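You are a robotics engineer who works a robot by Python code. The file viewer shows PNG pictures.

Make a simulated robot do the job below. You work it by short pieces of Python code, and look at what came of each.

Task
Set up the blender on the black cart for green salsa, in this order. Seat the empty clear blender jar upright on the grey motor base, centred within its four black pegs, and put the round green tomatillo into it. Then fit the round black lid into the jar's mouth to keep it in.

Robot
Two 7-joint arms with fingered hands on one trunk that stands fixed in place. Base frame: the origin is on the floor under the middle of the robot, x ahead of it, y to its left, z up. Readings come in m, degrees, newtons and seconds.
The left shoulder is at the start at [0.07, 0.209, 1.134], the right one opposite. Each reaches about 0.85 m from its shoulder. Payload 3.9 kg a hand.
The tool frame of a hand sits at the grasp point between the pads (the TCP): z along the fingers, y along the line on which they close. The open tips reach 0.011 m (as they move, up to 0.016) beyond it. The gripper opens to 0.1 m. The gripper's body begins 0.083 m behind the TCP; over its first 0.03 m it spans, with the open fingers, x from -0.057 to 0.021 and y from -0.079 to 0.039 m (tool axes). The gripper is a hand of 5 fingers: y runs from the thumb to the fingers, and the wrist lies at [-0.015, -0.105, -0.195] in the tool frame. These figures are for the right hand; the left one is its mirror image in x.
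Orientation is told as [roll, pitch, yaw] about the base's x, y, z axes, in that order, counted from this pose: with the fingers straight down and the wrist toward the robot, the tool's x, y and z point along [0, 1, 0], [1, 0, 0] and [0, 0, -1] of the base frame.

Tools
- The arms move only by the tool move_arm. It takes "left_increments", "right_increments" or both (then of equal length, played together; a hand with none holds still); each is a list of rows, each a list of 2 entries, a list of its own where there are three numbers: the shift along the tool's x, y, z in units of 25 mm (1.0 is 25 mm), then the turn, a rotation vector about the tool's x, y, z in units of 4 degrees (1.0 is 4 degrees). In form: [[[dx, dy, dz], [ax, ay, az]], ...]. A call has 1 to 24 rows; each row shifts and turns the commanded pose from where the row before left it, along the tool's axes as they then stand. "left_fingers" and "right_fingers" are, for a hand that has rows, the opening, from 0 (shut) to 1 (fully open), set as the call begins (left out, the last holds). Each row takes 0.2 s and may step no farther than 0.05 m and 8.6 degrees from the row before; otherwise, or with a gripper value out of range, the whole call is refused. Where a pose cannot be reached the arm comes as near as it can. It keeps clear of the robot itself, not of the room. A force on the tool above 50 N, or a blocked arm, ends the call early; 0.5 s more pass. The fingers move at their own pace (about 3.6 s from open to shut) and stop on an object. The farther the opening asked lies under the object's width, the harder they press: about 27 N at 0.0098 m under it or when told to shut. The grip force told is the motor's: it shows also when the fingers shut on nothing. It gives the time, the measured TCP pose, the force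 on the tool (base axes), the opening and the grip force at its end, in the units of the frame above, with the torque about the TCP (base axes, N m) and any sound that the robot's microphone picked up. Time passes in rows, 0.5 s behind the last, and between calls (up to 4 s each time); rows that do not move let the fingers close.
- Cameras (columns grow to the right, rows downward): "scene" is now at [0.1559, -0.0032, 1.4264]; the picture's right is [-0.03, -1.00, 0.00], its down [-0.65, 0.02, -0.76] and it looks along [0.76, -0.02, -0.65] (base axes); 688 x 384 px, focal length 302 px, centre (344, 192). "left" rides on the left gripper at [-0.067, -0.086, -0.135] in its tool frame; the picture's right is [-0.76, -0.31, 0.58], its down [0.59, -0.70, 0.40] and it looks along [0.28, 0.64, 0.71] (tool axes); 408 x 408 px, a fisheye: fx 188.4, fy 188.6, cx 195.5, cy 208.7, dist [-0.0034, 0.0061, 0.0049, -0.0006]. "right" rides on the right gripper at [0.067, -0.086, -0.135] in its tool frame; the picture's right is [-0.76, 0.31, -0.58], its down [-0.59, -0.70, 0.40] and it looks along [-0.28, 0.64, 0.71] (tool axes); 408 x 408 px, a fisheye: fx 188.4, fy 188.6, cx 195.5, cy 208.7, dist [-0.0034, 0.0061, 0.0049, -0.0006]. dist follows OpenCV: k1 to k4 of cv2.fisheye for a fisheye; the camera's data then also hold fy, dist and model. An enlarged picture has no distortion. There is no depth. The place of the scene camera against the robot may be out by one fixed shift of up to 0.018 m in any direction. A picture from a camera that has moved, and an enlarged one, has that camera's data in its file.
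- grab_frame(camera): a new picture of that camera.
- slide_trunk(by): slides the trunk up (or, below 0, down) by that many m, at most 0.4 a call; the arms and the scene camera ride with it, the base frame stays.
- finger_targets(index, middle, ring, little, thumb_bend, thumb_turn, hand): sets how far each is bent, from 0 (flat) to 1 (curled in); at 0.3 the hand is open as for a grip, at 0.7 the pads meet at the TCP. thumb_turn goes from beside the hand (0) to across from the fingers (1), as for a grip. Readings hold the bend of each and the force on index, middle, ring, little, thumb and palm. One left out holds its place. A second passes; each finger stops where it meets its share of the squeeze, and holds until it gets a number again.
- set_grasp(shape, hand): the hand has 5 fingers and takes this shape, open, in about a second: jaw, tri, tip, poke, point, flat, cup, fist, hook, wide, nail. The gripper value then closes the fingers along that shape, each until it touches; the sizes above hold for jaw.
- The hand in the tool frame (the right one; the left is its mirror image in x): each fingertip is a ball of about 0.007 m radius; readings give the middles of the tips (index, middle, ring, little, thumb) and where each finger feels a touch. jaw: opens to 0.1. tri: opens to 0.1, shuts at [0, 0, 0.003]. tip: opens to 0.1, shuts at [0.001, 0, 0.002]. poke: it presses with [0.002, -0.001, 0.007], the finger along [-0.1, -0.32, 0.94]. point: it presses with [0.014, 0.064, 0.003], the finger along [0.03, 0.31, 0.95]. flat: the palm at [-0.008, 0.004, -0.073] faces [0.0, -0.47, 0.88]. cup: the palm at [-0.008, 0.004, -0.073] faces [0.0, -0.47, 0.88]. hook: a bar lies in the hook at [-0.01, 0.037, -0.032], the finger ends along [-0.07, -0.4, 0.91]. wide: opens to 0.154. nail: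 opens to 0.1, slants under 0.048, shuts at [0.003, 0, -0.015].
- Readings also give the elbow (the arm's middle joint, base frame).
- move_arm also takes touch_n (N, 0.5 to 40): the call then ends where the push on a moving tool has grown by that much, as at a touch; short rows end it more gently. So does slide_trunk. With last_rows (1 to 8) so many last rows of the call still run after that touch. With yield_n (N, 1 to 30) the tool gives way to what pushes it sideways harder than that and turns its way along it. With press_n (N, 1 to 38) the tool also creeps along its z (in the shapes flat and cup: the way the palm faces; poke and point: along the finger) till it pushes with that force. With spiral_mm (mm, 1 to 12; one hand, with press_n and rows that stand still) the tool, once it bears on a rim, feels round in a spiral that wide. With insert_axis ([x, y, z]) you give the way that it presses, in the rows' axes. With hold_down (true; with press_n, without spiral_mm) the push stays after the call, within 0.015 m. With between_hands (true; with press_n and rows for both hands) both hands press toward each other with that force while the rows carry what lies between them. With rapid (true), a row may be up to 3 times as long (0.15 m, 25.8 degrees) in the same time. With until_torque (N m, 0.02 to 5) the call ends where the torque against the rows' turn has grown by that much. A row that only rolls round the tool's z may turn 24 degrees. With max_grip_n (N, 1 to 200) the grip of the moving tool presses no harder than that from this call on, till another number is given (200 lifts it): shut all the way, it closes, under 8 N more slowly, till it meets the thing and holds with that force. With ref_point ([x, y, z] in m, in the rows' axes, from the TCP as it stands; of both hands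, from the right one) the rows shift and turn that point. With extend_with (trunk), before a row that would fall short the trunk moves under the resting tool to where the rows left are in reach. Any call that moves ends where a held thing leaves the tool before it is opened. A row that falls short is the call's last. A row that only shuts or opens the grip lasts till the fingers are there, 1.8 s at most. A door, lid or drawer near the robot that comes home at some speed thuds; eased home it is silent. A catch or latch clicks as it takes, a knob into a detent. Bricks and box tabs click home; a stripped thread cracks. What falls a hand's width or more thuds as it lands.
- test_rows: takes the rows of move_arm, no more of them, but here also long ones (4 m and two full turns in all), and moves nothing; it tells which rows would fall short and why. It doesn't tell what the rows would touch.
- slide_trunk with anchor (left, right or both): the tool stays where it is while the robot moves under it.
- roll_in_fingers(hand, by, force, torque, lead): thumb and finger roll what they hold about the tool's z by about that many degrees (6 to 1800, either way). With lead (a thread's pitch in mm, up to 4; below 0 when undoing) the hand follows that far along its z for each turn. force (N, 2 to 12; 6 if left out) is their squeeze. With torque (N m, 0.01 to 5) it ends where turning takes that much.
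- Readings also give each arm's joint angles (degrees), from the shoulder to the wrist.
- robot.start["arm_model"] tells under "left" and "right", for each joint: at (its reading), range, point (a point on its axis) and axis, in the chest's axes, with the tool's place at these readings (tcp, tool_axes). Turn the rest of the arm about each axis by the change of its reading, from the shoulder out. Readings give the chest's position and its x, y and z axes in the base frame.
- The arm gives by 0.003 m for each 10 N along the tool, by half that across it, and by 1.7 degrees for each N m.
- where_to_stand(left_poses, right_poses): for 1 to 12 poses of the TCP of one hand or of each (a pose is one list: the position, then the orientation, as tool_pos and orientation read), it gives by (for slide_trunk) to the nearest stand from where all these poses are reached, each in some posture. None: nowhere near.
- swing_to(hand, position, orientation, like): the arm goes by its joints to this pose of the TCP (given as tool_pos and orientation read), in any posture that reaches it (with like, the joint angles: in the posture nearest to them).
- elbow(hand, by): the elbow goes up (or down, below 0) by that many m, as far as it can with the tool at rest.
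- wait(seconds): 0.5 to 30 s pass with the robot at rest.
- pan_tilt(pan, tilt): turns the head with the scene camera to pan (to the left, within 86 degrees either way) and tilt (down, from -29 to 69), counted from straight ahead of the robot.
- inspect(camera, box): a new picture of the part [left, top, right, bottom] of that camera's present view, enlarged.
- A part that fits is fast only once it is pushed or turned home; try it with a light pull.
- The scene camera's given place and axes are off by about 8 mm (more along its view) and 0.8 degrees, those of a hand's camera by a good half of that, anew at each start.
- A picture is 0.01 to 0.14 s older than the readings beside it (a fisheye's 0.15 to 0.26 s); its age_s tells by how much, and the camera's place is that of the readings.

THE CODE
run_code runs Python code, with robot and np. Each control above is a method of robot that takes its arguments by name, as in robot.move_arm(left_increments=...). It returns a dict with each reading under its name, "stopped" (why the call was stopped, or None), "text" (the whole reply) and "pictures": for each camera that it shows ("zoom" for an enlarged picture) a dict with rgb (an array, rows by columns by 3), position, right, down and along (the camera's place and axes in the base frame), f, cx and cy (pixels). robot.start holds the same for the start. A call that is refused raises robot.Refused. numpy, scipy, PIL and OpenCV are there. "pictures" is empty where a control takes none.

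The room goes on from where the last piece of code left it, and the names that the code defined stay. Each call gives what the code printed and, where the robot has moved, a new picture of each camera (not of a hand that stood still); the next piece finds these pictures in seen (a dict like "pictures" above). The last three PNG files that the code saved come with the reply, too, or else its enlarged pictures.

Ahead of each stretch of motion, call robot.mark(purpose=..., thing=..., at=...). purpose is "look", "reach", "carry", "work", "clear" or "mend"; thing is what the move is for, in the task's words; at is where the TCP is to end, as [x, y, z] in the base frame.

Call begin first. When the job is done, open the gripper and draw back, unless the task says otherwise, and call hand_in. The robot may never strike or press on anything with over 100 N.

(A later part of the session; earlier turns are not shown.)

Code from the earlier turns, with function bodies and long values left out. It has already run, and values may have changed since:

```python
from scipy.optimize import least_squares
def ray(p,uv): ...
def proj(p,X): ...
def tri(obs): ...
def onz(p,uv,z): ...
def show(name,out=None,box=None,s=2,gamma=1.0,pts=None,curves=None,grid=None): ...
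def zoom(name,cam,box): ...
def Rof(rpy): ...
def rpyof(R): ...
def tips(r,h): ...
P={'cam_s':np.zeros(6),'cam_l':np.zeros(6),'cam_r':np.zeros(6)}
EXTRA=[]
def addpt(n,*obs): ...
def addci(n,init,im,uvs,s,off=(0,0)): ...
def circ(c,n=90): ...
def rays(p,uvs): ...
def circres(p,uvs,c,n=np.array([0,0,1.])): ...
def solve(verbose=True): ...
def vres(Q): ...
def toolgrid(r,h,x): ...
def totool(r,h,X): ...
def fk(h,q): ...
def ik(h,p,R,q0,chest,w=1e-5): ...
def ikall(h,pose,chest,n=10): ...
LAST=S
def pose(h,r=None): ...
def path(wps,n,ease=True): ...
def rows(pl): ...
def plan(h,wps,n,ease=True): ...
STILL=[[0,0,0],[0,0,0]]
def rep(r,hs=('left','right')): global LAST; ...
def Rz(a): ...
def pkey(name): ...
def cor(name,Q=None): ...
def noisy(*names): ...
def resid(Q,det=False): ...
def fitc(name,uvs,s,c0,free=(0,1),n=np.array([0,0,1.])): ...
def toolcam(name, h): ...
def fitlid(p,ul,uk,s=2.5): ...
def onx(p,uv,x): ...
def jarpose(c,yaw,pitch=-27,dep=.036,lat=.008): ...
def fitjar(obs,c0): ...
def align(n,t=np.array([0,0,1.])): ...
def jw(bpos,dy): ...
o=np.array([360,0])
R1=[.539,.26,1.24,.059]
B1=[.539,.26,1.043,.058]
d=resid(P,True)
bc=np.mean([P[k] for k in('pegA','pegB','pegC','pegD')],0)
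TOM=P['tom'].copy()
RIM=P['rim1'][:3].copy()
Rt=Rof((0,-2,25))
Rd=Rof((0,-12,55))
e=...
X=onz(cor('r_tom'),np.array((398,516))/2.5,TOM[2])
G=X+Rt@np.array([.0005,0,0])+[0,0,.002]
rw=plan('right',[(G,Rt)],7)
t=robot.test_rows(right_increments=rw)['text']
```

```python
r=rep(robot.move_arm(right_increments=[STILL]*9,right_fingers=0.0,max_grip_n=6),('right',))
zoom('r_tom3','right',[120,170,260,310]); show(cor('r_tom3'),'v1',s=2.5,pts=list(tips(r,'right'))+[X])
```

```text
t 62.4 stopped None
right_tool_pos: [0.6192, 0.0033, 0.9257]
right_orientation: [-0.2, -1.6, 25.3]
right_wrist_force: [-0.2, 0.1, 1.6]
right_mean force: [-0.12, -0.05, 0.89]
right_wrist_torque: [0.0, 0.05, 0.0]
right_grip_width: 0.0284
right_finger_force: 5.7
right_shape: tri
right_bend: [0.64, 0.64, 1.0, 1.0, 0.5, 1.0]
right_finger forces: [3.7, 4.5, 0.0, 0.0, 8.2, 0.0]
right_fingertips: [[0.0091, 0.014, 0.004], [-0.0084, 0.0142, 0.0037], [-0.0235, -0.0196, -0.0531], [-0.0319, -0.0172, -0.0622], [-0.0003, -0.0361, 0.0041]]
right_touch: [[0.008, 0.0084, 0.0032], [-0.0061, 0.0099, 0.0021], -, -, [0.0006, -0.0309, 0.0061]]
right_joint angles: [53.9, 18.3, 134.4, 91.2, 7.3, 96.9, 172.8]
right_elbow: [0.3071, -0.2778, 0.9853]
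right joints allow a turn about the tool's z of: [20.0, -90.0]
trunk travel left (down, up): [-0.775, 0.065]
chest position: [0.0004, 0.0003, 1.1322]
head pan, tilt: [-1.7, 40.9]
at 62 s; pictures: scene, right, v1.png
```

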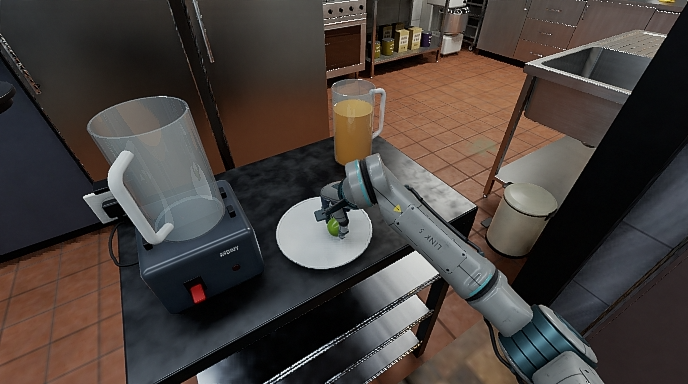

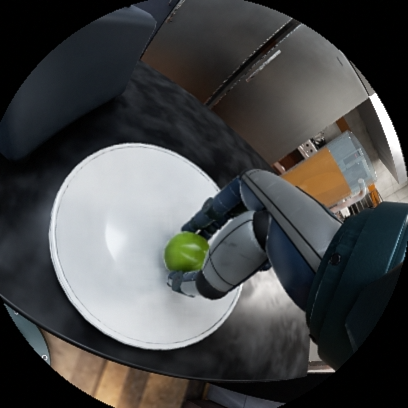

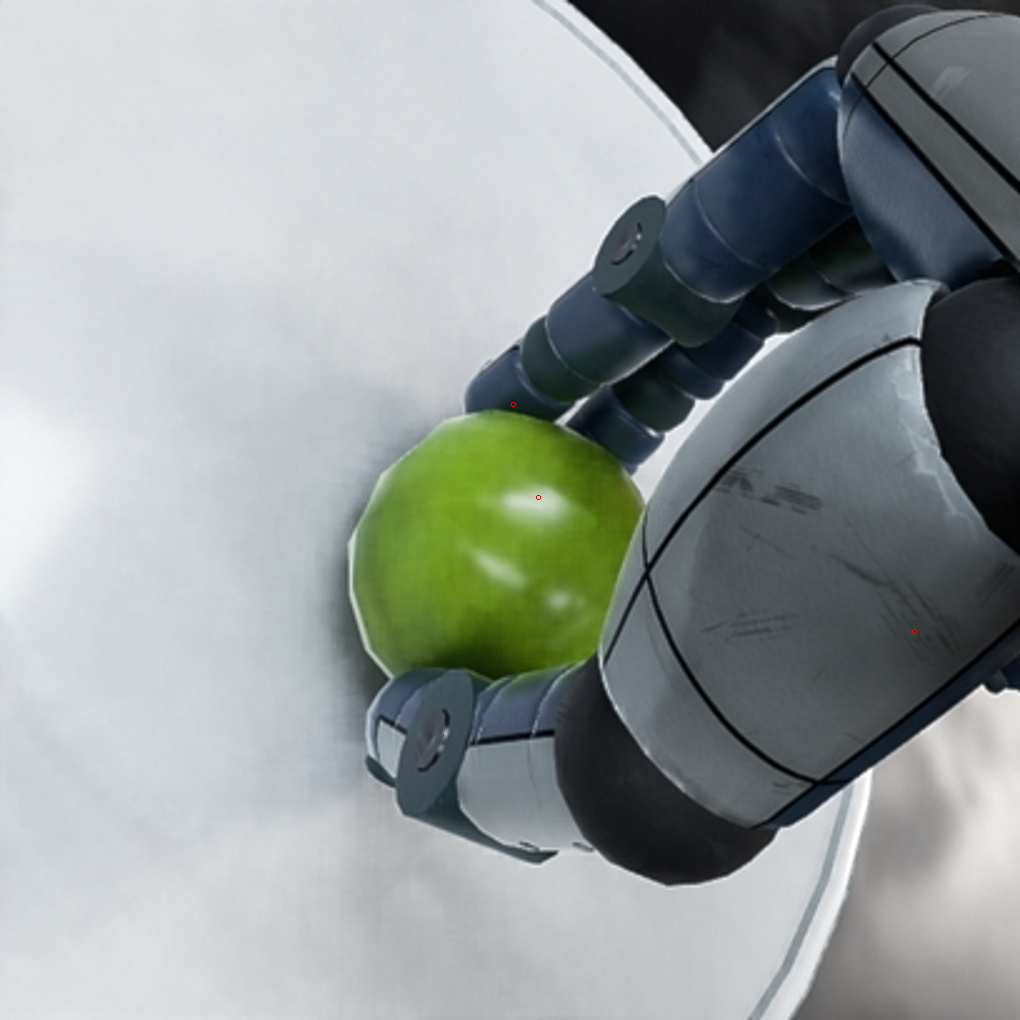

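```python
robot.mark(purpose='carry',thing='round green tomatillo',at=(RIM+[.008,.012,-.012]).tolist())
p0,R_=pose('right')
r=rep(robot.move_arm(right_increments=plan('right',[(p0+[-.002,0,.05],R_)],5)),('right',))
zoom('r_tom4','right',[120,170,260,310]); show(cor('r_tom4'),'v1',s=2.5,pts=list(tips(r,'right')))
```

```text
t 63.9 stopped None
right_tool_pos: [0.6181, 0.0033, 0.9742]
right_orientation: [-0.1, -1.6, 25.2]
right_wrist_force: [-0.3, 0.2, -0.4]
right_wrist_torque: [-0.02, -0.03, -0.01]
right_grip_width: 0.0286
right_finger_force: 6.3
right_shape: tri
right_bend: [0.64, 0.64, 1.0, 1.0, 0.5, 1.0]
right_finger forces: [3.6, 4.3, 0.0, 0.0, 7.0, 0.0]
right_fingertips: [[0.0091, 0.014, 0.004], [-0.0084, 0.0142, 0.0037], [-0.0235, -0.0196, -0.0531], [-0.0319, -0.0172, -0.0622], [-0.0003, -0.0361, 0.0041]]
right_touch: [[0.0076, 0.0085, 0.0024], [-0.0072, 0.0099, 0.0016], -, -, [0.0011, -0.0312, 0.0062]]
right_joint angles: [60.0, 18.3, 134.4, 91.5, 8.6, 102.9, 171.4]
right_elbow: [0.322, -0.2799, 1.0094]
right joints allow a turn about the tool's z of: [30.0, -90.0]
trunk travel left (down, up): [-0.775, 0.065]
chest position: [0.0008, 0.0003, 1.1321]
head pan, tilt: [-1.7, 40.9]
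at 64 s; pictures: scene, right, v1.png
```

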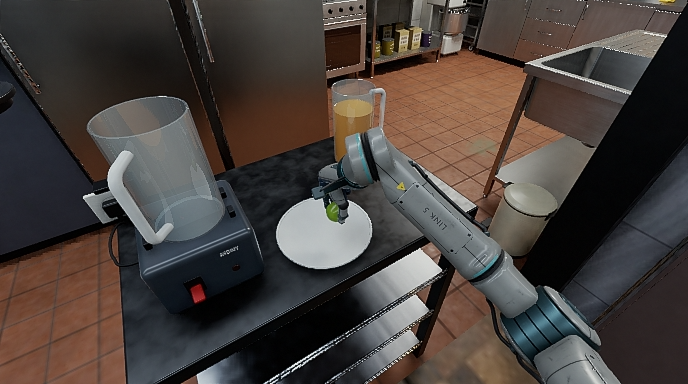

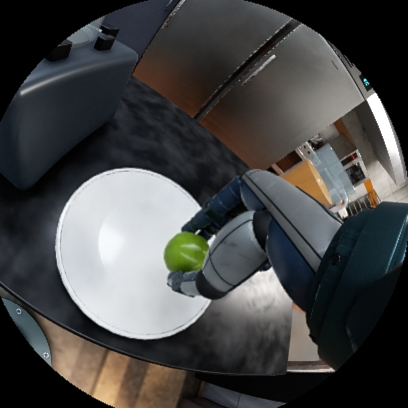

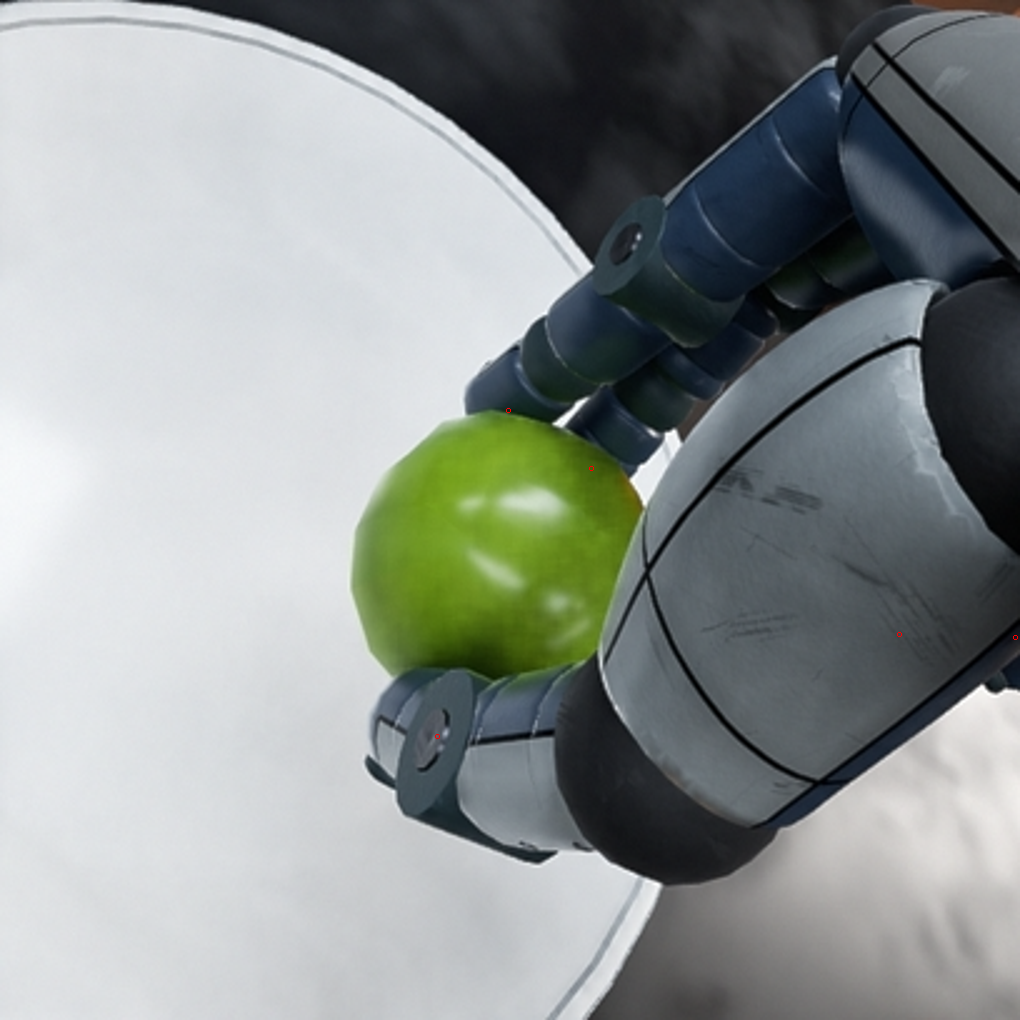

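```python
for pt in (-8,-10,-12):
    Rd=Rof((0,pt,55));f=np.array([np.cos(np.radians(55)),np.sin(np.radians(55)),0]);l=np.array([-f[1],f[0],0])
    D=RIM+.012*f+.002*l
    pl=path([pose('right'),(np.array([.60,.04,1.15]),Rof((0,-6,33))),(np.array([.57,.15,1.275]),Rof((0,pt,46))),(D+[0,0,.036],Rd)],20)
    rw=rows(pl)
    t=robot.test_rows(right_increments=rw+rows([pl[-1],(D+[0,0,-.02],Rd)]))['text'];print(pt,t[:200])
    if t.startswith('every row'):break
B=np.array([p for p,R in pl]);print(np.c_[B[:,2],np.linalg.norm(B[:,:2]-RIM[:2],axis=1)][8:].T)
if t.startswith('every row'):
    r=rep(robot.move_arm(right_increments=rw),('right',))
    zoom('r_j11','right',[100,160,260,330]); show(cor('r_j11'),'v1',s=2.5,pts=list(tips(r,'right')),curves=[circ(P['rim1'],40)])
```

```text
-8 right hand would fall short: row 18, 19, 20, 21 (row 18: the arm would meet the robot's body; short by 0.004 m and 0.0 degrees; another posture of the arm reaches the last pose; with extend_with the r
-10 right hand would fall short: row 19, 20 (row 19: the arm would meet the robot's body; short by 0.007 m and 0.0 degrees; another posture of the arm reaches the last pose; with extend_with the robot loo
-12 right hand would fall short: row 20 (row 20: the arm would meet the robot's body; short by 0.004 m and 0.0 degrees; another posture of the arm reaches the last pose; with extend_with the robot looks f
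[[1.1445 1.1718 1.2021 1.2313 1.2554 1.2707 1.2752 1.276  1.2765 1.2768 1.277  1.2771 1.2771]
 [0.229  0.2169 0.1997 0.1785 0.155  0.1309 0.1076 0.0841 0.0608 0.0388 0.0199 0.0078 0.0122]]
at 64 s; pictures: scene
```

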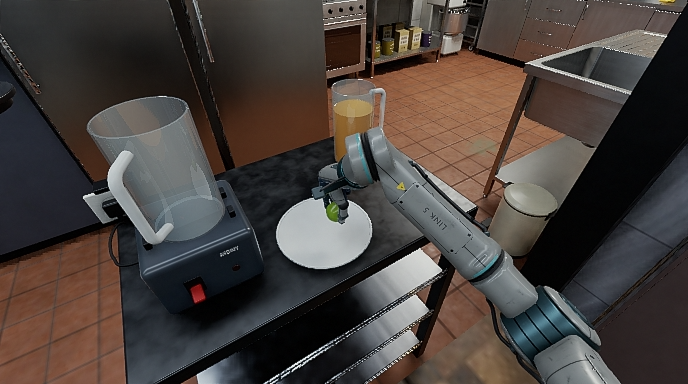

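```python
for yw,pt in [(65,-10),(65,-12),(72,-12),(62,-14),(70,-15),(60,-17)]:
    Rd=Rof((0,pt,yw));f=np.array([np.cos(np.radians(yw)),np.sin(np.radians(yw)),0]);l=np.array([-f[1],f[0],0])
    D=RIM+.0125*f+.002*l
    pl=path([pose('right'),(np.array([.60,.04,1.15]),Rof((0,-7,37))),(np.array([.57,.15,1.275]),Rof((0,pt,yw-11))),(D+[0,0,.036],Rd)],20)
    rw=rows(pl)
    t=robot.test_rows(right_increments=rw+rows([pl[-1],(D+[0,0,-.02],Rd)]))['text'];print(yw,pt,t[:200])
    if t.startswith('every row'):break
if t.startswith('every row'):
    r=rep(robot.move_arm(right_increments=rw),('right',))
    zoom('r_j11','right',[100,160,260,330]); show(cor('r_j11'),'v1',s=2.5,pts=list(tips(r,'right')),curves=[circ(P['rim1'],40)])
    zoom('s_j11','scene',[40,0,290,170]); show(cor('s_j11'),'v2',s=2,pts=list(tips(r,'right')),curves=[circ(P['rim1'],40)])
```

```text
65 -10 right hand would fall short: row 19, 20 (row 19: the arm would meet the robot's body; short by 0.016 m and 1.0 degrees; another posture of the arm reaches the last pose; with extend_with the robot loo
65 -12 right hand would fall short: row 20 (row 20: the arm would meet the robot's body; short by 0.013 m and 1.0 degrees; another posture of the arm reaches the last pose; with extend_with the robot looks f
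72 -12 right hand would fall short: row 19, 20 (row 19: the arm would meet the robot's body; short by 0.015 m and 1.0 degrees; another posture of the arm reaches the last pose; with extend_with the robot loo
62 -14 every row is in reach
right fingertips at the last pose, as now bent (base frame): [[0.54, 0.288, 1.221], [0.555, 0.28, 1.221], [0.546, 0.231, 1.269], [0.554, 0.228, 1.278], [0.525, 0.241, 1.209]]
t 68.4 stopped None
right_tool_pos: [0.5396, 0.2716, 1.2779]
right_orientation: [-0.1, -13.9, 61.7]
right_wrist_force: [0.8, 1.0, 0.2]
right_wrist_torque: [0.02, 0.0, 0.02]
right_grip_width: 0.0286
right_finger_force: 6.5
right_shape: tri
right_bend: [0.63, 0.64, 1.0, 1.0, 0.51, 0.99]
right_finger forces: [3.2, 4.7, 0.1, 0.0, 7.2, 0.1]
right_fingertips: [[0.0091, 0.014, 0.004], [-0.0084, 0.0142, 0.0037], [-0.0236, -0.0192, -0.0545], [-0.0319, -0.0172, -0.0622], [0.0008, -0.0364, 0.0041]]
right_touch: [[0.008, 0.0091, 0.0046], [-0.0065, 0.0106, 0.0021], -, -, [0.0009, -0.0308, 0.0061]]
right_joint angles: [115.1, -19.6, 124.3, 32.3, 60.9, 86.0, 150.5]
right_elbow: [0.2967, -0.0875, 1.2579]
right joints allow a turn about the tool's z of: [10.0, 0.0]
trunk travel left (down, up): [-0.775, 0.065]
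chest position: [0.0004, 0.0002, 1.1336]
head pan, tilt: [-1.7, 40.9]
at 68 s; pictures: scene, right, v1.png, v2.png
```

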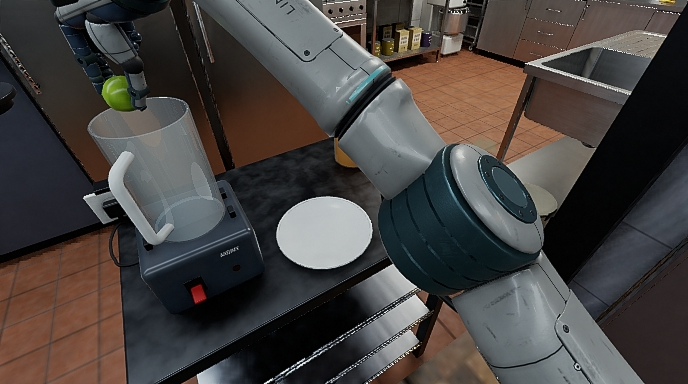

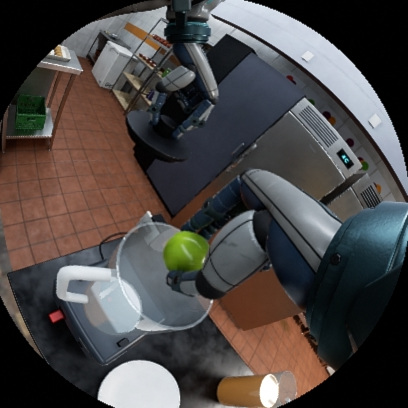

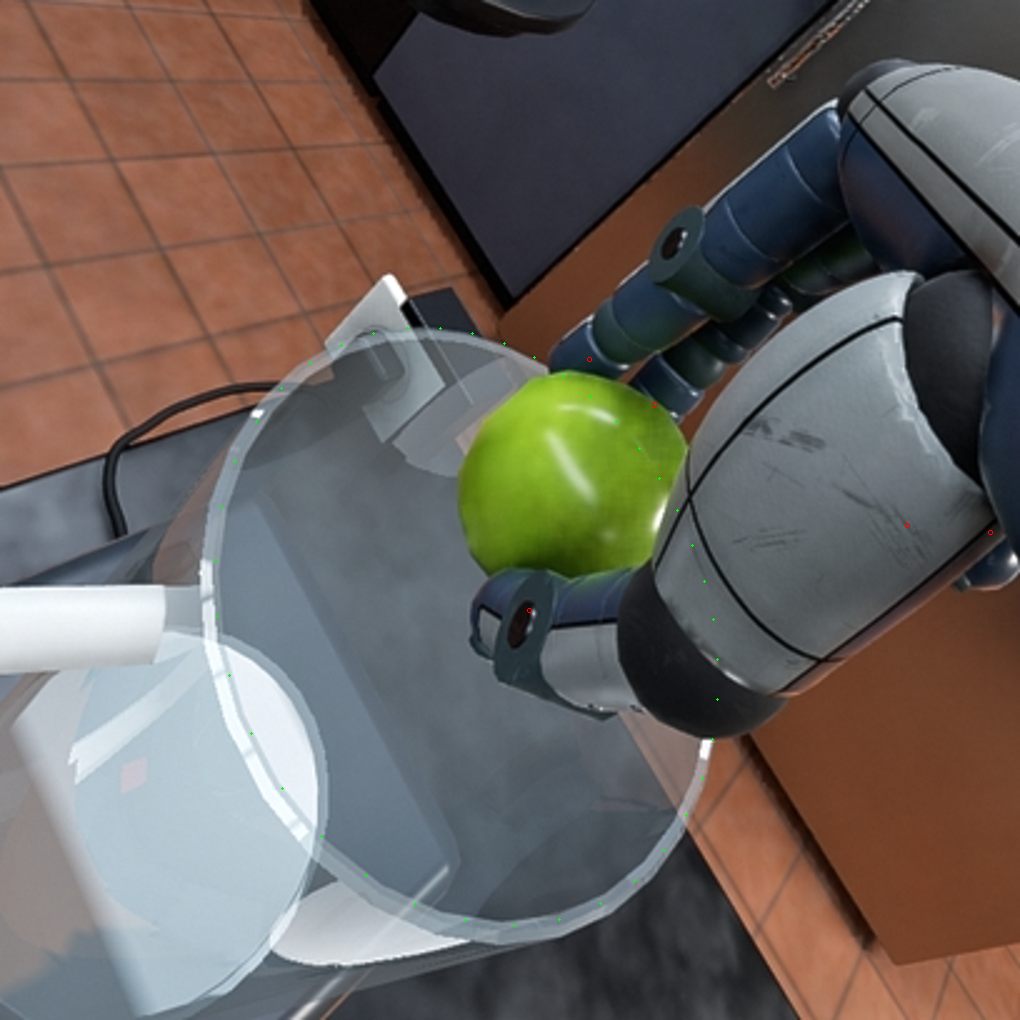

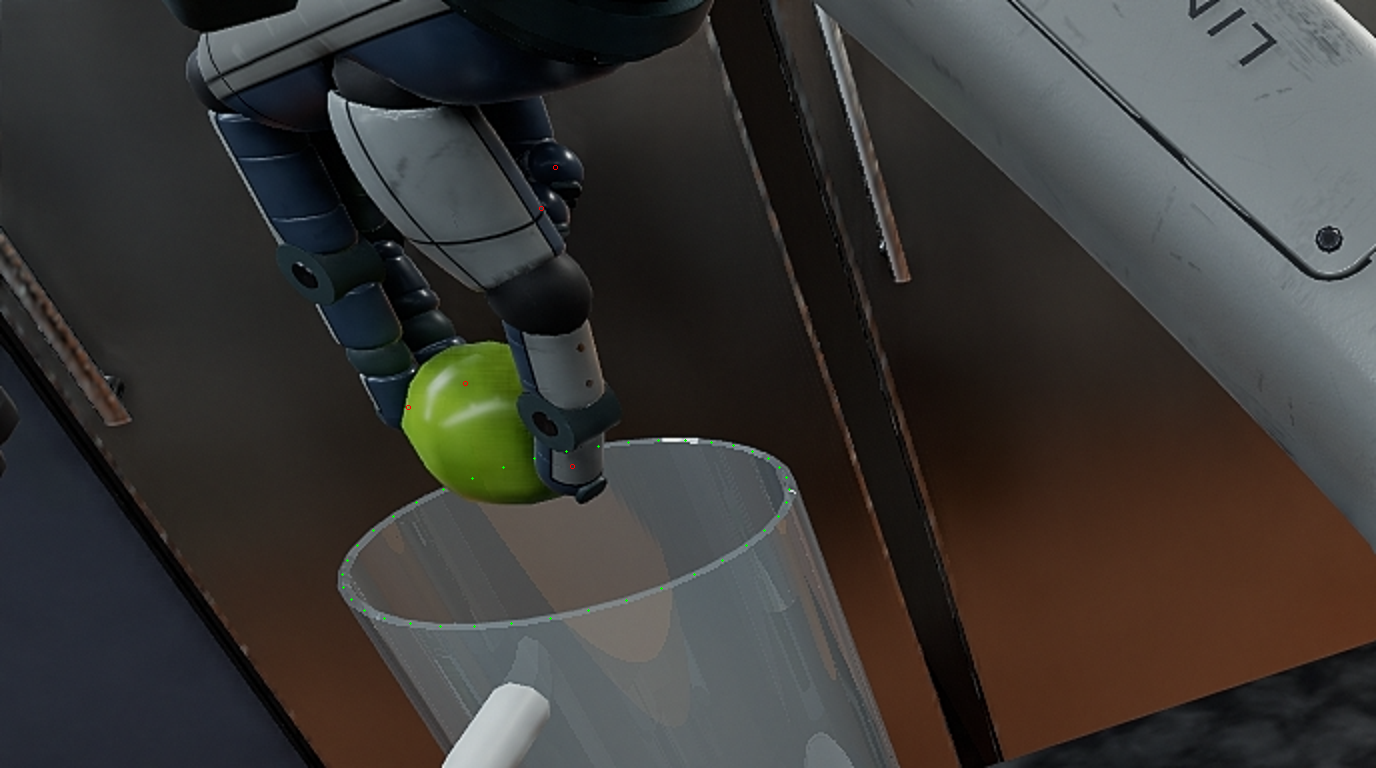

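```python
p0,R_=pose('right')
rw=plan('right',[(np.r_[p0[:2]-.0005*f[:2],RIM[2]-.02],R_)],7)
t=robot.test_rows(right_increments=rw)['text'];print(t[:200])
r=rep(robot.move_arm(right_increments=rw),('right',))
zoom('r_j12','right',[100,140,280,330]); show(cor('r_j12'),'v1',s=2.5,curves=[circ(P['rim1'],40)])
if max(np.abs(r['right_wrist_force']))<2:
    r=rep(robot.finger_targets(index=.56,middle=.56,hand='right'),('right',))
zoom('s_j12','scene',[40,30,300,270]); show(cor('s_j12'),'v2',box=(120,0,570,384),s=3,curves=[circ(P['rim1'],40)])
```

```text
every row is in reach
right fingertips at the last pose, as now bent (base frame): [[0.539, 0.287, 1.22], [0.554, 0.279, 1.22], [0.546, 0.231, 1.27], [0.554, 0.227, 1.277], [0.524, 0.241, 1.208]]
t 70.1 stopped None
right_tool_pos: [0.5401, 0.2694, 1.2199]
right_orientation: [-0.1, -14.0, 62.0]
right_wrist_force: [0.0, 0.1, 0.1]
right_wrist_torque: [-0.02, 0.02, -0.02]
right_grip_width: 0.0286
right_finger_force: 6.4
right_shape: tri
right_bend: [0.63, 0.64, 1.0, 1.0, 0.51, 0.99]
right_finger forces: [3.3, 4.6, 0.0, 0.1, 7.1, 0.0]
right_fingertips: [[0.0091, 0.014, 0.004], [-0.0084, 0.0142, 0.0037], [-0.0236, -0.0192, -0.0545], [-0.0319, -0.0172, -0.0622], [0.0008, -0.0364, 0.0041]]
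right_touch: [[0.0078, 0.0095, 0.0039], [-0.0069, 0.0101, 0.0023], -, -, [0.0008, -0.0303, 0.006]]
right_joint angles: [106.0, -11.3, 117.7, 50.8, 61.6, 80.2, 160.2]
right_elbow: [0.3306, -0.1264, 1.2216]
right joints allow a turn about the tool's z of: [10.0, -20.0]
trunk travel left (down, up): [-0.775, 0.065]
chest position: [0.0004, -0.0, 1.1337]
head pan, tilt: [-1.7, 40.9]
t 71.4 stopped None
right_tool_pos: [0.5397, 0.2695, 1.2204]
right_orientation: [-0.1, -14.0, 62.0]
right_wrist_force: [-0.9, 0.4, 0.3]
right_mean force: [-0.02, -0.22, 0.02]
right_wrist_torque: [-0.02, -0.03, 0.02]
right_grip_width: 0.0424
right_finger_force: 0.1
right_shape: fingers
right_bend: [0.58, 0.58, 1.0, 1.0, 0.5, 0.99]
right_finger forces: [0.0, 0.1, 0.1, 0.0, 0.0, 0.1]
right_fingertips: [[0.0068, 0.0217, 0.0035], [-0.0091, 0.0215, 0.0036], [-0.022, -0.0193, -0.0539], [-0.0312, -0.0175, -0.0629], [0.0016, -0.0346, 0.0037]]
right_joint angles: [106.1, -11.4, 117.8, 50.7, 61.7, 80.2, 160.1]
right_elbow: [0.3306, -0.1264, 1.2216]
trunk travel left (down, up): [-0.775, 0.065]
chest position: [0.0004, -0.0001, 1.1337]
head pan, tilt: [-1.7, 40.9]
heard: thud
at 72 s; pictures: scene, right, v1.png, v2.png
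```

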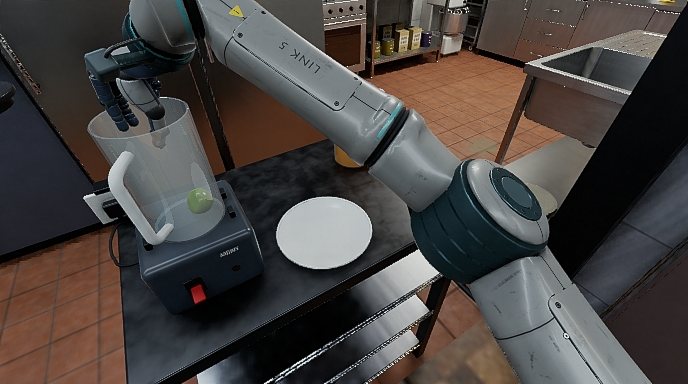

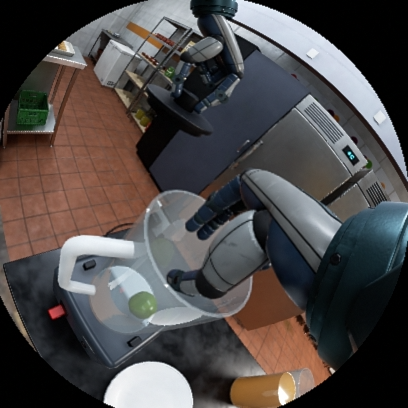

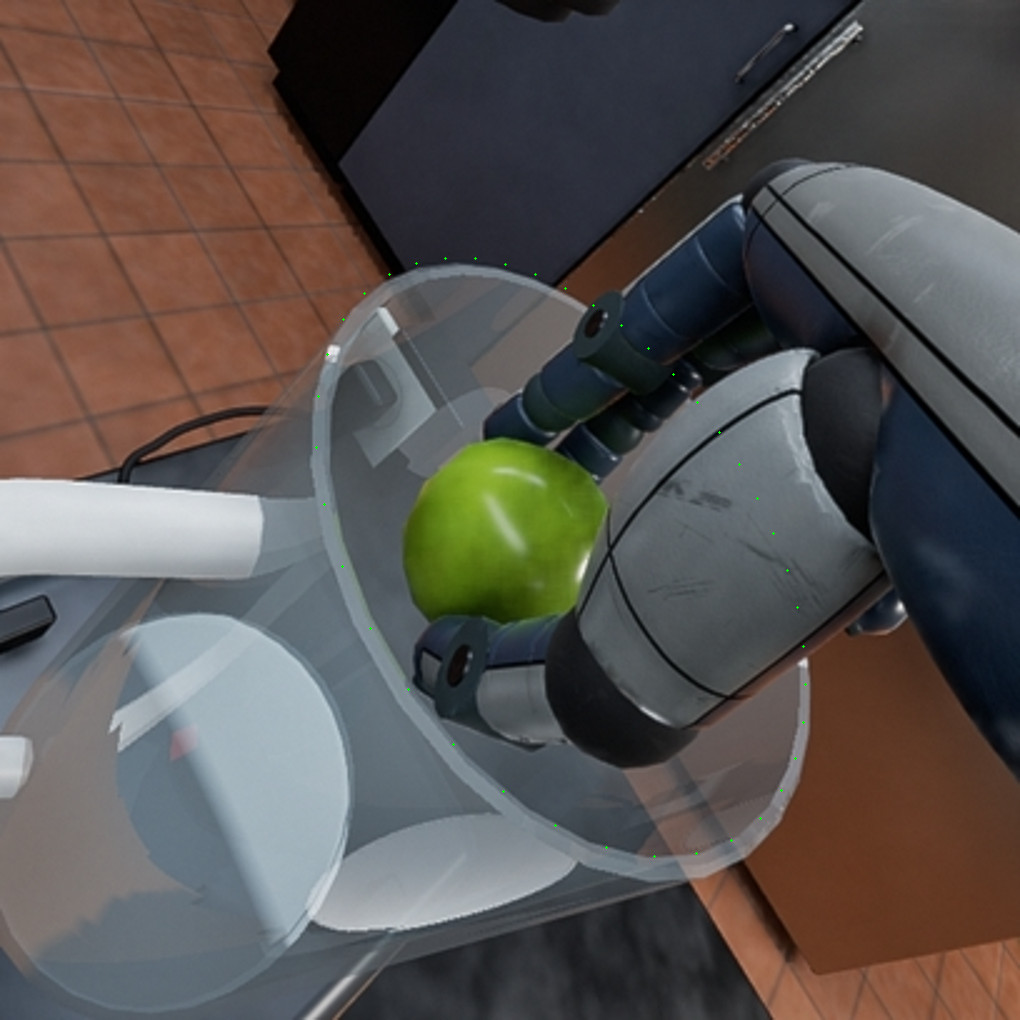

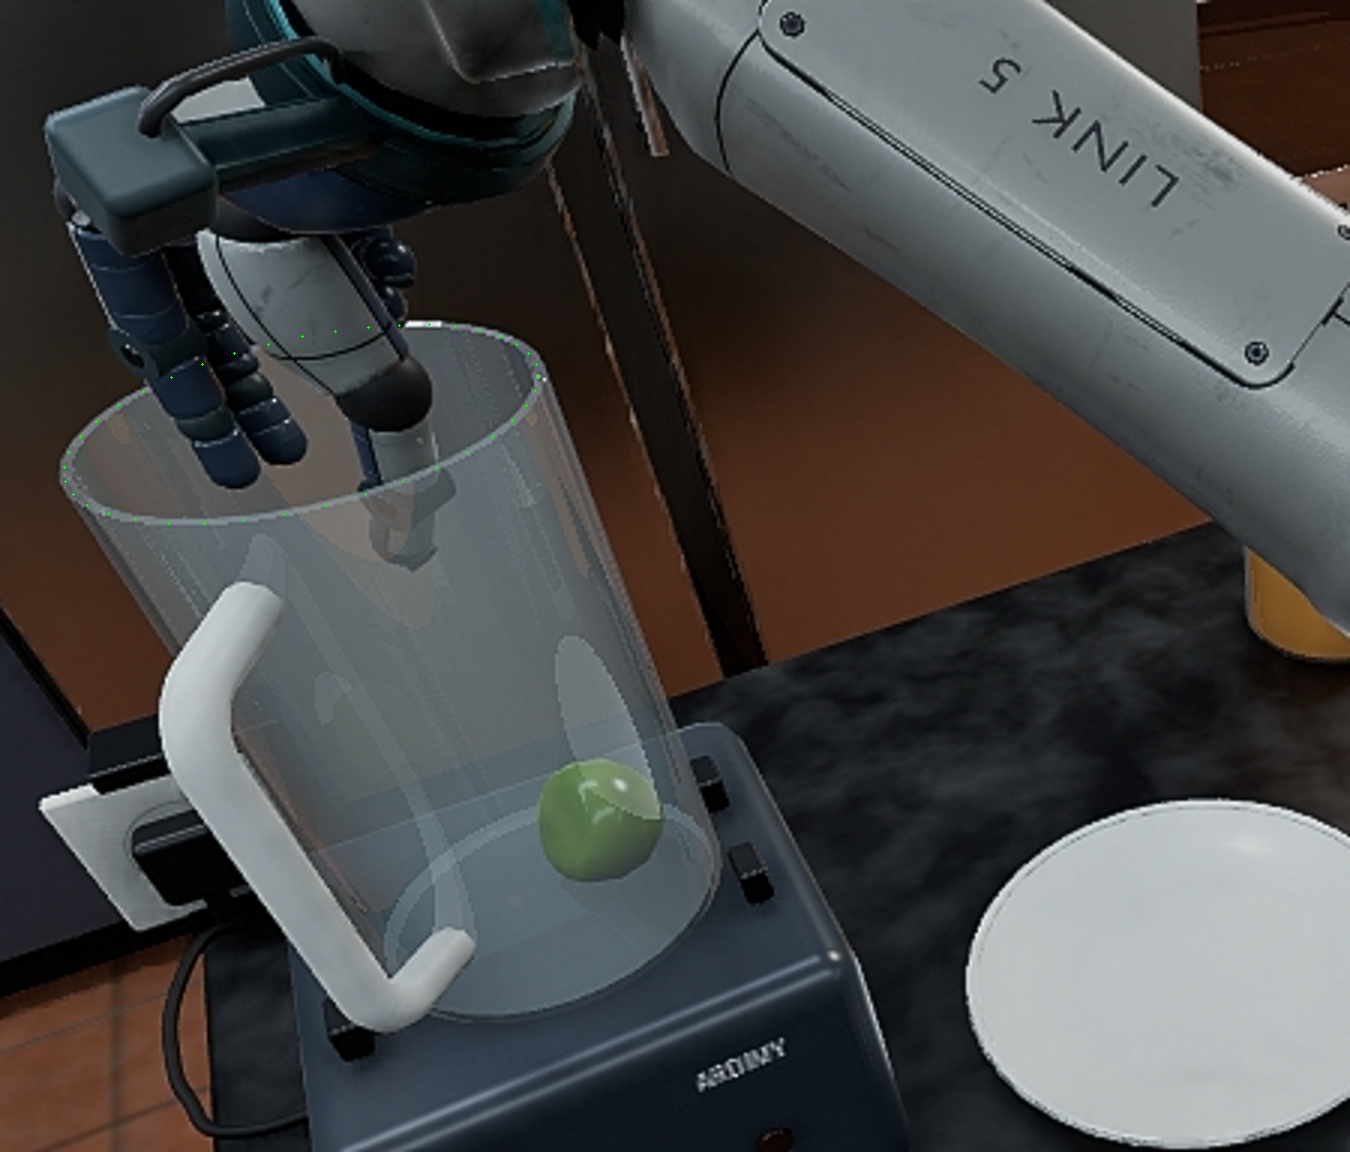

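```python
H13=LAST
zoom('l_lid13','left',[135,170,295,330]); show(cor('l_lid13'),'v1',s=2.5,gamma=0.5)
zoom('r_lid13','right',[138,65,226,150]); show(cor('r_lid13'),'v2',s=2.5,gamma=0.4,pts=tips(H13,'left'))
print(H13['left_tool_pos'],H13['left_orientation'],H13['left_finger forces'])
```

```text
[0.5314, 0.4703, 1.2898] [-2.1, -1.4, -4.8] [6.7, 6.3, 0.0, 0.0, 11.7, 0.0]
at 72 s; pictures: v1.png, v2.png
```

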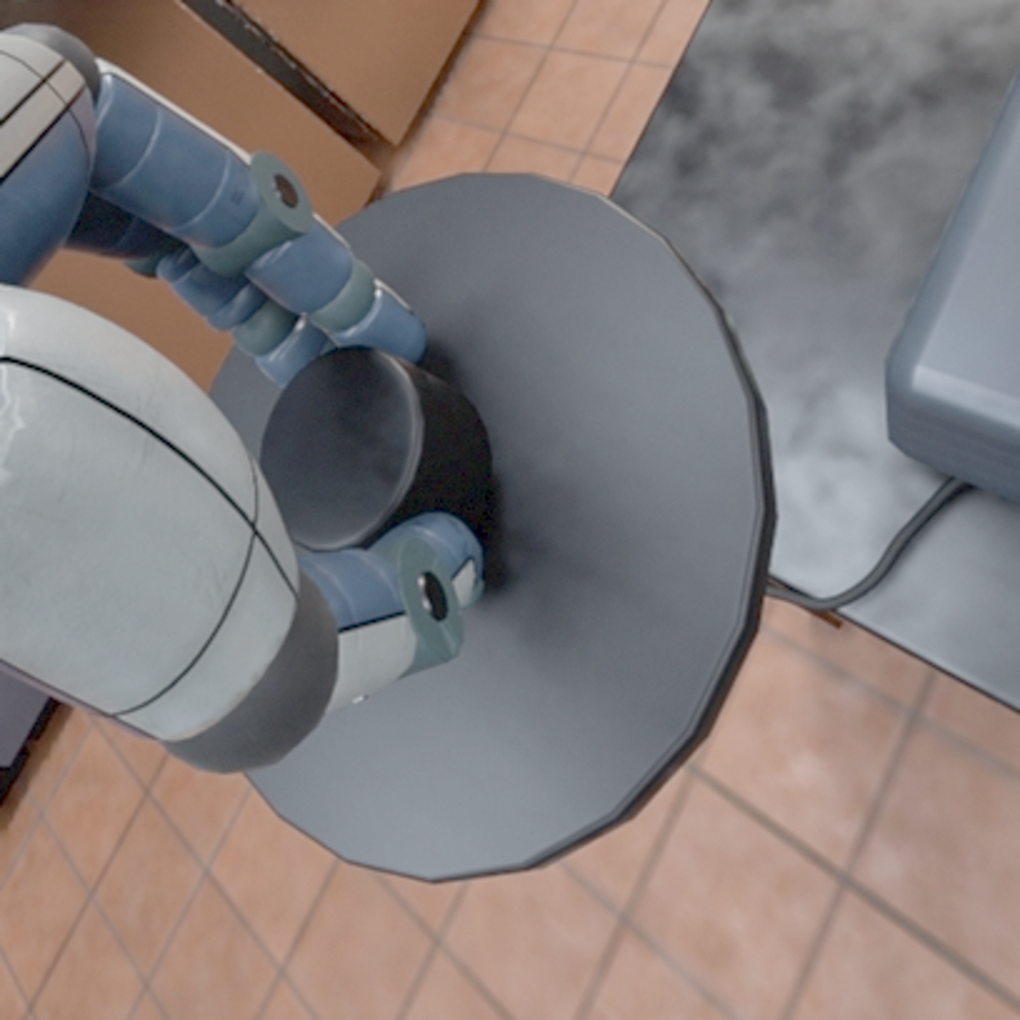

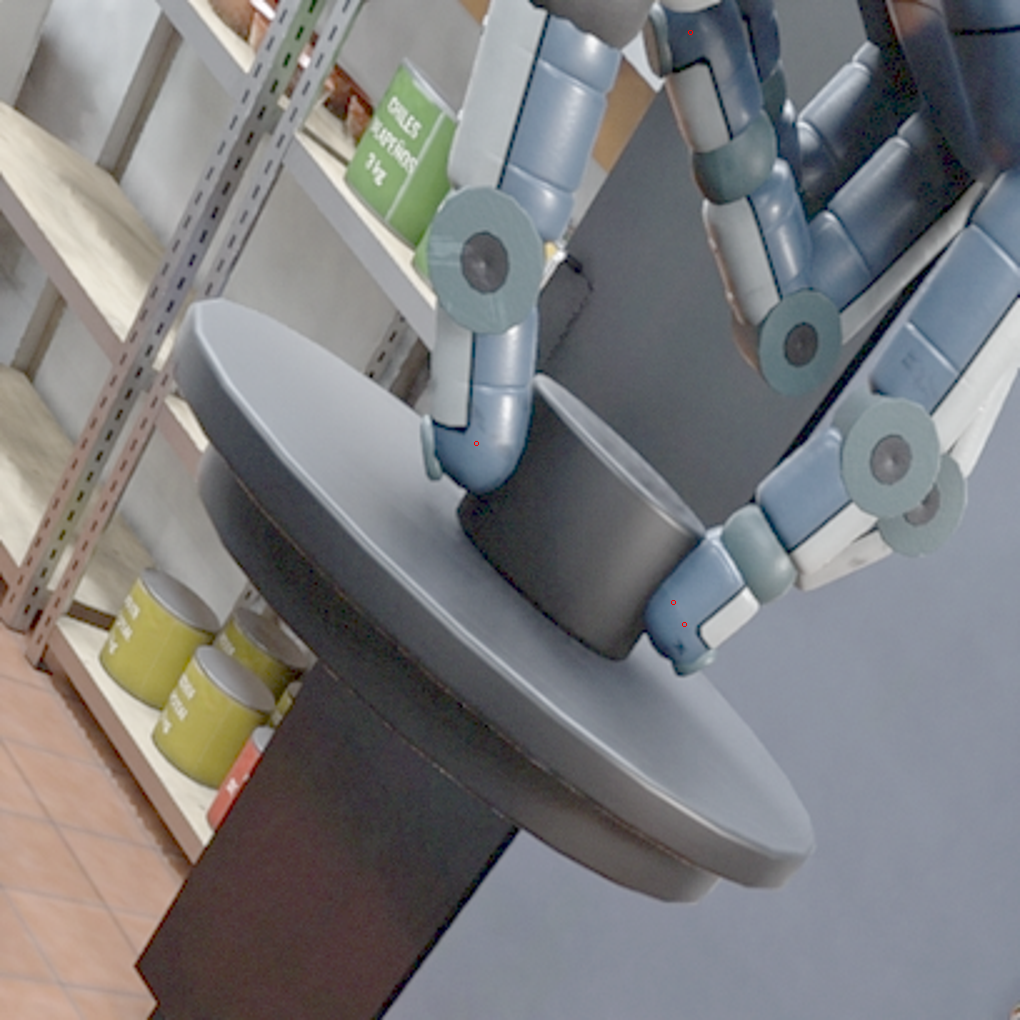

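```python
def circ3(c,r,n,m=360):
    a=np.linspace(0,2*np.pi,m,endpoint=False);u=np.cross(n,[0,1,0]);u/=np.linalg.norm(u);v=np.cross(n,u)
    return c+r*(np.outer(np.cos(a),u)+np.outer(np.sin(a),v))
def pdist(p,uv,C):
    q=proj(p,C);a=q;b=np.roll(q,-1,0);ab=b-a
    t=np.clip(((uv[:,None]-a)*ab).sum(2)/(ab**2).sum(1),0,1);d=np.linalg.norm(uv[:,None]-(a+t[...,None]*ab),axis=2)
    return d.min(1)/p['f']*1e3
pL=toolcam('l_lid13','left');pw,Rw=pose('left',H13)
pR=cor('r_lid13');pR['position']=Rw.T@(pR['position']-pw)
for k in('right','down','along'):pR[k]=Rw.T@pR[k]
A=lambda x:np.array(x,float)/2.5
ulL=A([(213,388),(365,208),(425,185),(485,173),(545,177),(610,200),(668,245),(722,315),(755,400),(762,500),(745,620),(697,725),(620,812),(525,864),(433,877),(345,857),(278,813)])
ukL=A([(260,460),(278,403),(320,358),(365,347),(405,368),(424,420),(412,478),(375,530),(325,550)])
ulR=A([(198,325),(225,385),(290,465),(380,555),(480,645),(600,745),(720,828),(790,853),(808,822),(770,755),(715,688),(380,385),(300,335),(222,300)])
ukR=A([(537,378),(560,415),(620,475),(690,530),(700,522),(650,462),(590,410)])
ubR=A([(462,525),(500,575),(560,628),(615,659)])
ufR=A([(180,390),(215,452),(290,540),(400,650),(520,750),(640,830),(750,886)])
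upR=A([(203,505),(240,572),(320,660),(420,752),(520,828),(600,876),(665,901)])
def ff(x):
    c=x[:3];n=np.array([x[3],x[4],-1]);n/=np.linalg.norm(n);q=dict(pR);q['position']=pR['position']+x[5:8]
    rl,rk,hk,tf,tp,rp=x[8:]
    return np.r_[pdist(pL,ulL,circ3(c,rl,n)),pdist(pL,ukL,circ3(c+hk*n,rk,n)),pdist(q,ulR,circ3(c,rl,n)),pdist(q,ukR,circ3(c+hk*n,rk,n)),pdist(q,ubR,circ3(c,rk,n)),pdist(q,ufR,circ3(c-tf*n,rl,n)),pdist(q,upR,circ3(c-tp*n,rp,n)),x[5:8]/.0008]
rr=least_squares(ff,[.002,-.002,.015,0,0,0,0,0,.063,.0175,.023,.007,.019,.055],x_scale=.01);print(rr.x,np.abs(rr.fun).max())
cl=rr.x[:3];nl=np.array([rr.x[3],rr.x[4],-1]);nl/=np.linalg.norm(nl);TF,TP=rr.x[11:13];print('lid normal in base',Rw@nl)
RLv=align(Rw@nl)@Rw;print(rpyof(RLv))
LF=RIM+[0,0,TF]-RLv@cl;print('seat TCP',LF)
p0,R_=pose('right')
PR=np.array([.56,-.01,1.24]);RRr=Rof((0,-16,45))
r1=plan('right',[(p0+[-.001,-.002,.045],R_),(np.array([.54,.18,1.28]),Rof((0,-15,57))),(PR,RRr)],16)
print(robot.test_rows(right_increments=r1)['text'][:200])
print(robot.test_rows(left_increments=rows([pose('left'),(LF+[0,0,.028],RLv),(LF,RLv)]))['text'][:200])
B=np.array([p for p,R in path([pose('right'),(p0+[-.001,-.002,.045],R_),(np.array([.54,.18,1.28]),Rof((0,-15,57))),(PR,RRr)],16)]);print(B[:8]-p0)
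```

```text
[ 0.0027 -0.0024  0.0145 -0.0003  0.0147 -0.0005 -0.0005 -0.0011  0.0627  0.0172  0.0238  0.0072  0.0193  0.0529] 3.5319707913541847
lid normal in base [-0.0066  0.0371  0.9993]
[-0.0153 -0.8441 -4.8408]
seat TCP [0.5397 0.2552 1.2629]
every row is in reach
right fingertips at the last pose, as now bent (base frame): [[0.573, 0.011, 1.242], [0.584, 0.0, 1.242], [0.553, -0.048, 1.287], [0.559, -0.055, 1.296], [0.537, -0.032, 1.226]]
every row is in reach
left fingertips at the last pose, as now bent (base frame): [[0.556, 0.244, 1.261], [0.559, 0.261, 1.26], [0.52, 0.279, 1.318], [0.524, 0.288, 1.325], [0.516, 0.256, 1.26]]
[[ 0.      0.      0.    ]
 [-0.0003 -0.0001  0.0124]
 [-0.0007 -0.0006  0.0291]
 [-0.001  -0.0017  0.0435]
 [-0.0009 -0.0088  0.0498]
 [-0.0007 -0.0311  0.055 ]
 [-0.0002 -0.0629  0.0585]
 [ 0.0004 -0.093   0.0596]]
at 72 s; pictures: scene
```

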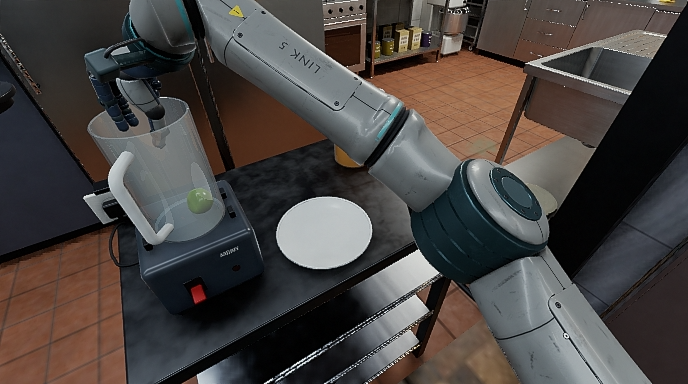

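```python
r1=plan('right',[(p0+[-.001,-.002,.05],R_),(np.array([.54,.18,1.282]),Rof((0,-15,57))),(PR,RRr)],15)
t=robot.test_rows(right_increments=r1)['text'];print(t[:100])
assert t.startswith('every row')
robot.mark(purpose='clear',thing='round green tomatillo',at=PR.tolist())
r=rep(robot.move_arm(right_increments=r1),('right',))
assert r['stopped'] is None
robot.mark(purpose='carry',thing='round black lid',at=LF.tolist())
pl0=pose('left')[0]
r=rep(robot.move_arm(left_increments=plan('left',[((pl0+LF)/2+[0,0,.02],RLv),(LF+[0,0,.024],RLv)],11)),('left',))
H14=r
zoom('r_l14','right',[150,120,240,210]); show(cor('r_l14'),'v1',s=2.5,gamma=.5,curves=[circ(P['rim1'],40)])
zoom('s_l14','scene',[55,40,225,145]); show(cor('s_l14'),'v2',s=2,gamma=.5,curves=[circ(P['rim1'],40)])
```

```text
every row is in reach
right fingertips at the last pose, as now bent (base frame): [[0.573, 0.011, 1
t 75.1 stopped None
right_tool_pos: [0.5608, -0.0098, 1.241]
right_orientation: [0.0, -16.1, 45.2]
right_wrist_force: [-0.5, 0.3, 0.0]
right_wrist_torque: [0.02, -0.03, 0.0]
right_grip_width: 0.0452
right_finger_force: 0.1
right_shape: fingers
right_bend: [0.56, 0.56, 1.0, 1.0, 0.51, 0.99]
right_finger forces: [0.1, 0.1, 0.1, 0.1, 0.0, 0.1]
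right_fingertips: [[0.0066, 0.025, 0.0033], [-0.011, 0.0256, 0.0048], [-0.022, -0.0193, -0.0539], [-0.0312, -0.0175, -0.0629], [0.0016, -0.0346, 0.0037]]
right_joint angles: [100.0, 35.1, 121.6, 91.8, 60.5, 89.8, 168.1]
right_elbow: [0.3145, -0.354, 1.1927]
right joints allow a turn about the tool's z of: [0.0, -80.0]
trunk travel left (down, up): [-0.775, 0.065]
chest position: [0.0004, -0.0001, 1.1337]
head pan, tilt: [-1.7, 40.9]
t 77.7 stopped None
left_tool_pos: [0.5381, 0.2536, 1.2875]
left_orientation: [-0.2, -0.9, -4.8]
left_wrist_force: [0.2, -0.3, -0.3]
left_wrist_torque: [0.04, 0.03, -0.01]
left_grip_width: 0.0268
left_finger_force: 12.1
left_shape: tri
left_bend: [0.63, 0.59, 1.0, 1.0, 0.58, 1.0]
left_finger forces: [5.2, 7.0, 0.1, 0.0, 11.6, 0.1]
left_fingertips: [[-0.0098, 0.0179, 0.0044], [0.0097, 0.0194, 0.0042], [0.0232, -0.0201, -0.0547], [0.0323, -0.0172, -0.0619], [0.0001, -0.0235, 0.0032]]
left_touch: [[-0.0077, 0.014, 0.0025], [0.0084, 0.0157, 0.0037], -, -, [0.0011, -0.0179, 0.0026]]
left_joint angles: [142.6, 52.8, 77.8, 83.5, -43.7, -108.5, 60.9]
left_elbow: [0.1947, 0.4218, 1.2854]
left joints allow a turn about the tool's z of: [80.0, -110.0]
trunk travel left (down, up): [-0.775, 0.065]
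chest position: [-0.0006, -0.0, 1.1318]
head pan, tilt: [-1.7, 40.9]
at 78 s; pictures: scene, right, left, v1.png, v2.png
```

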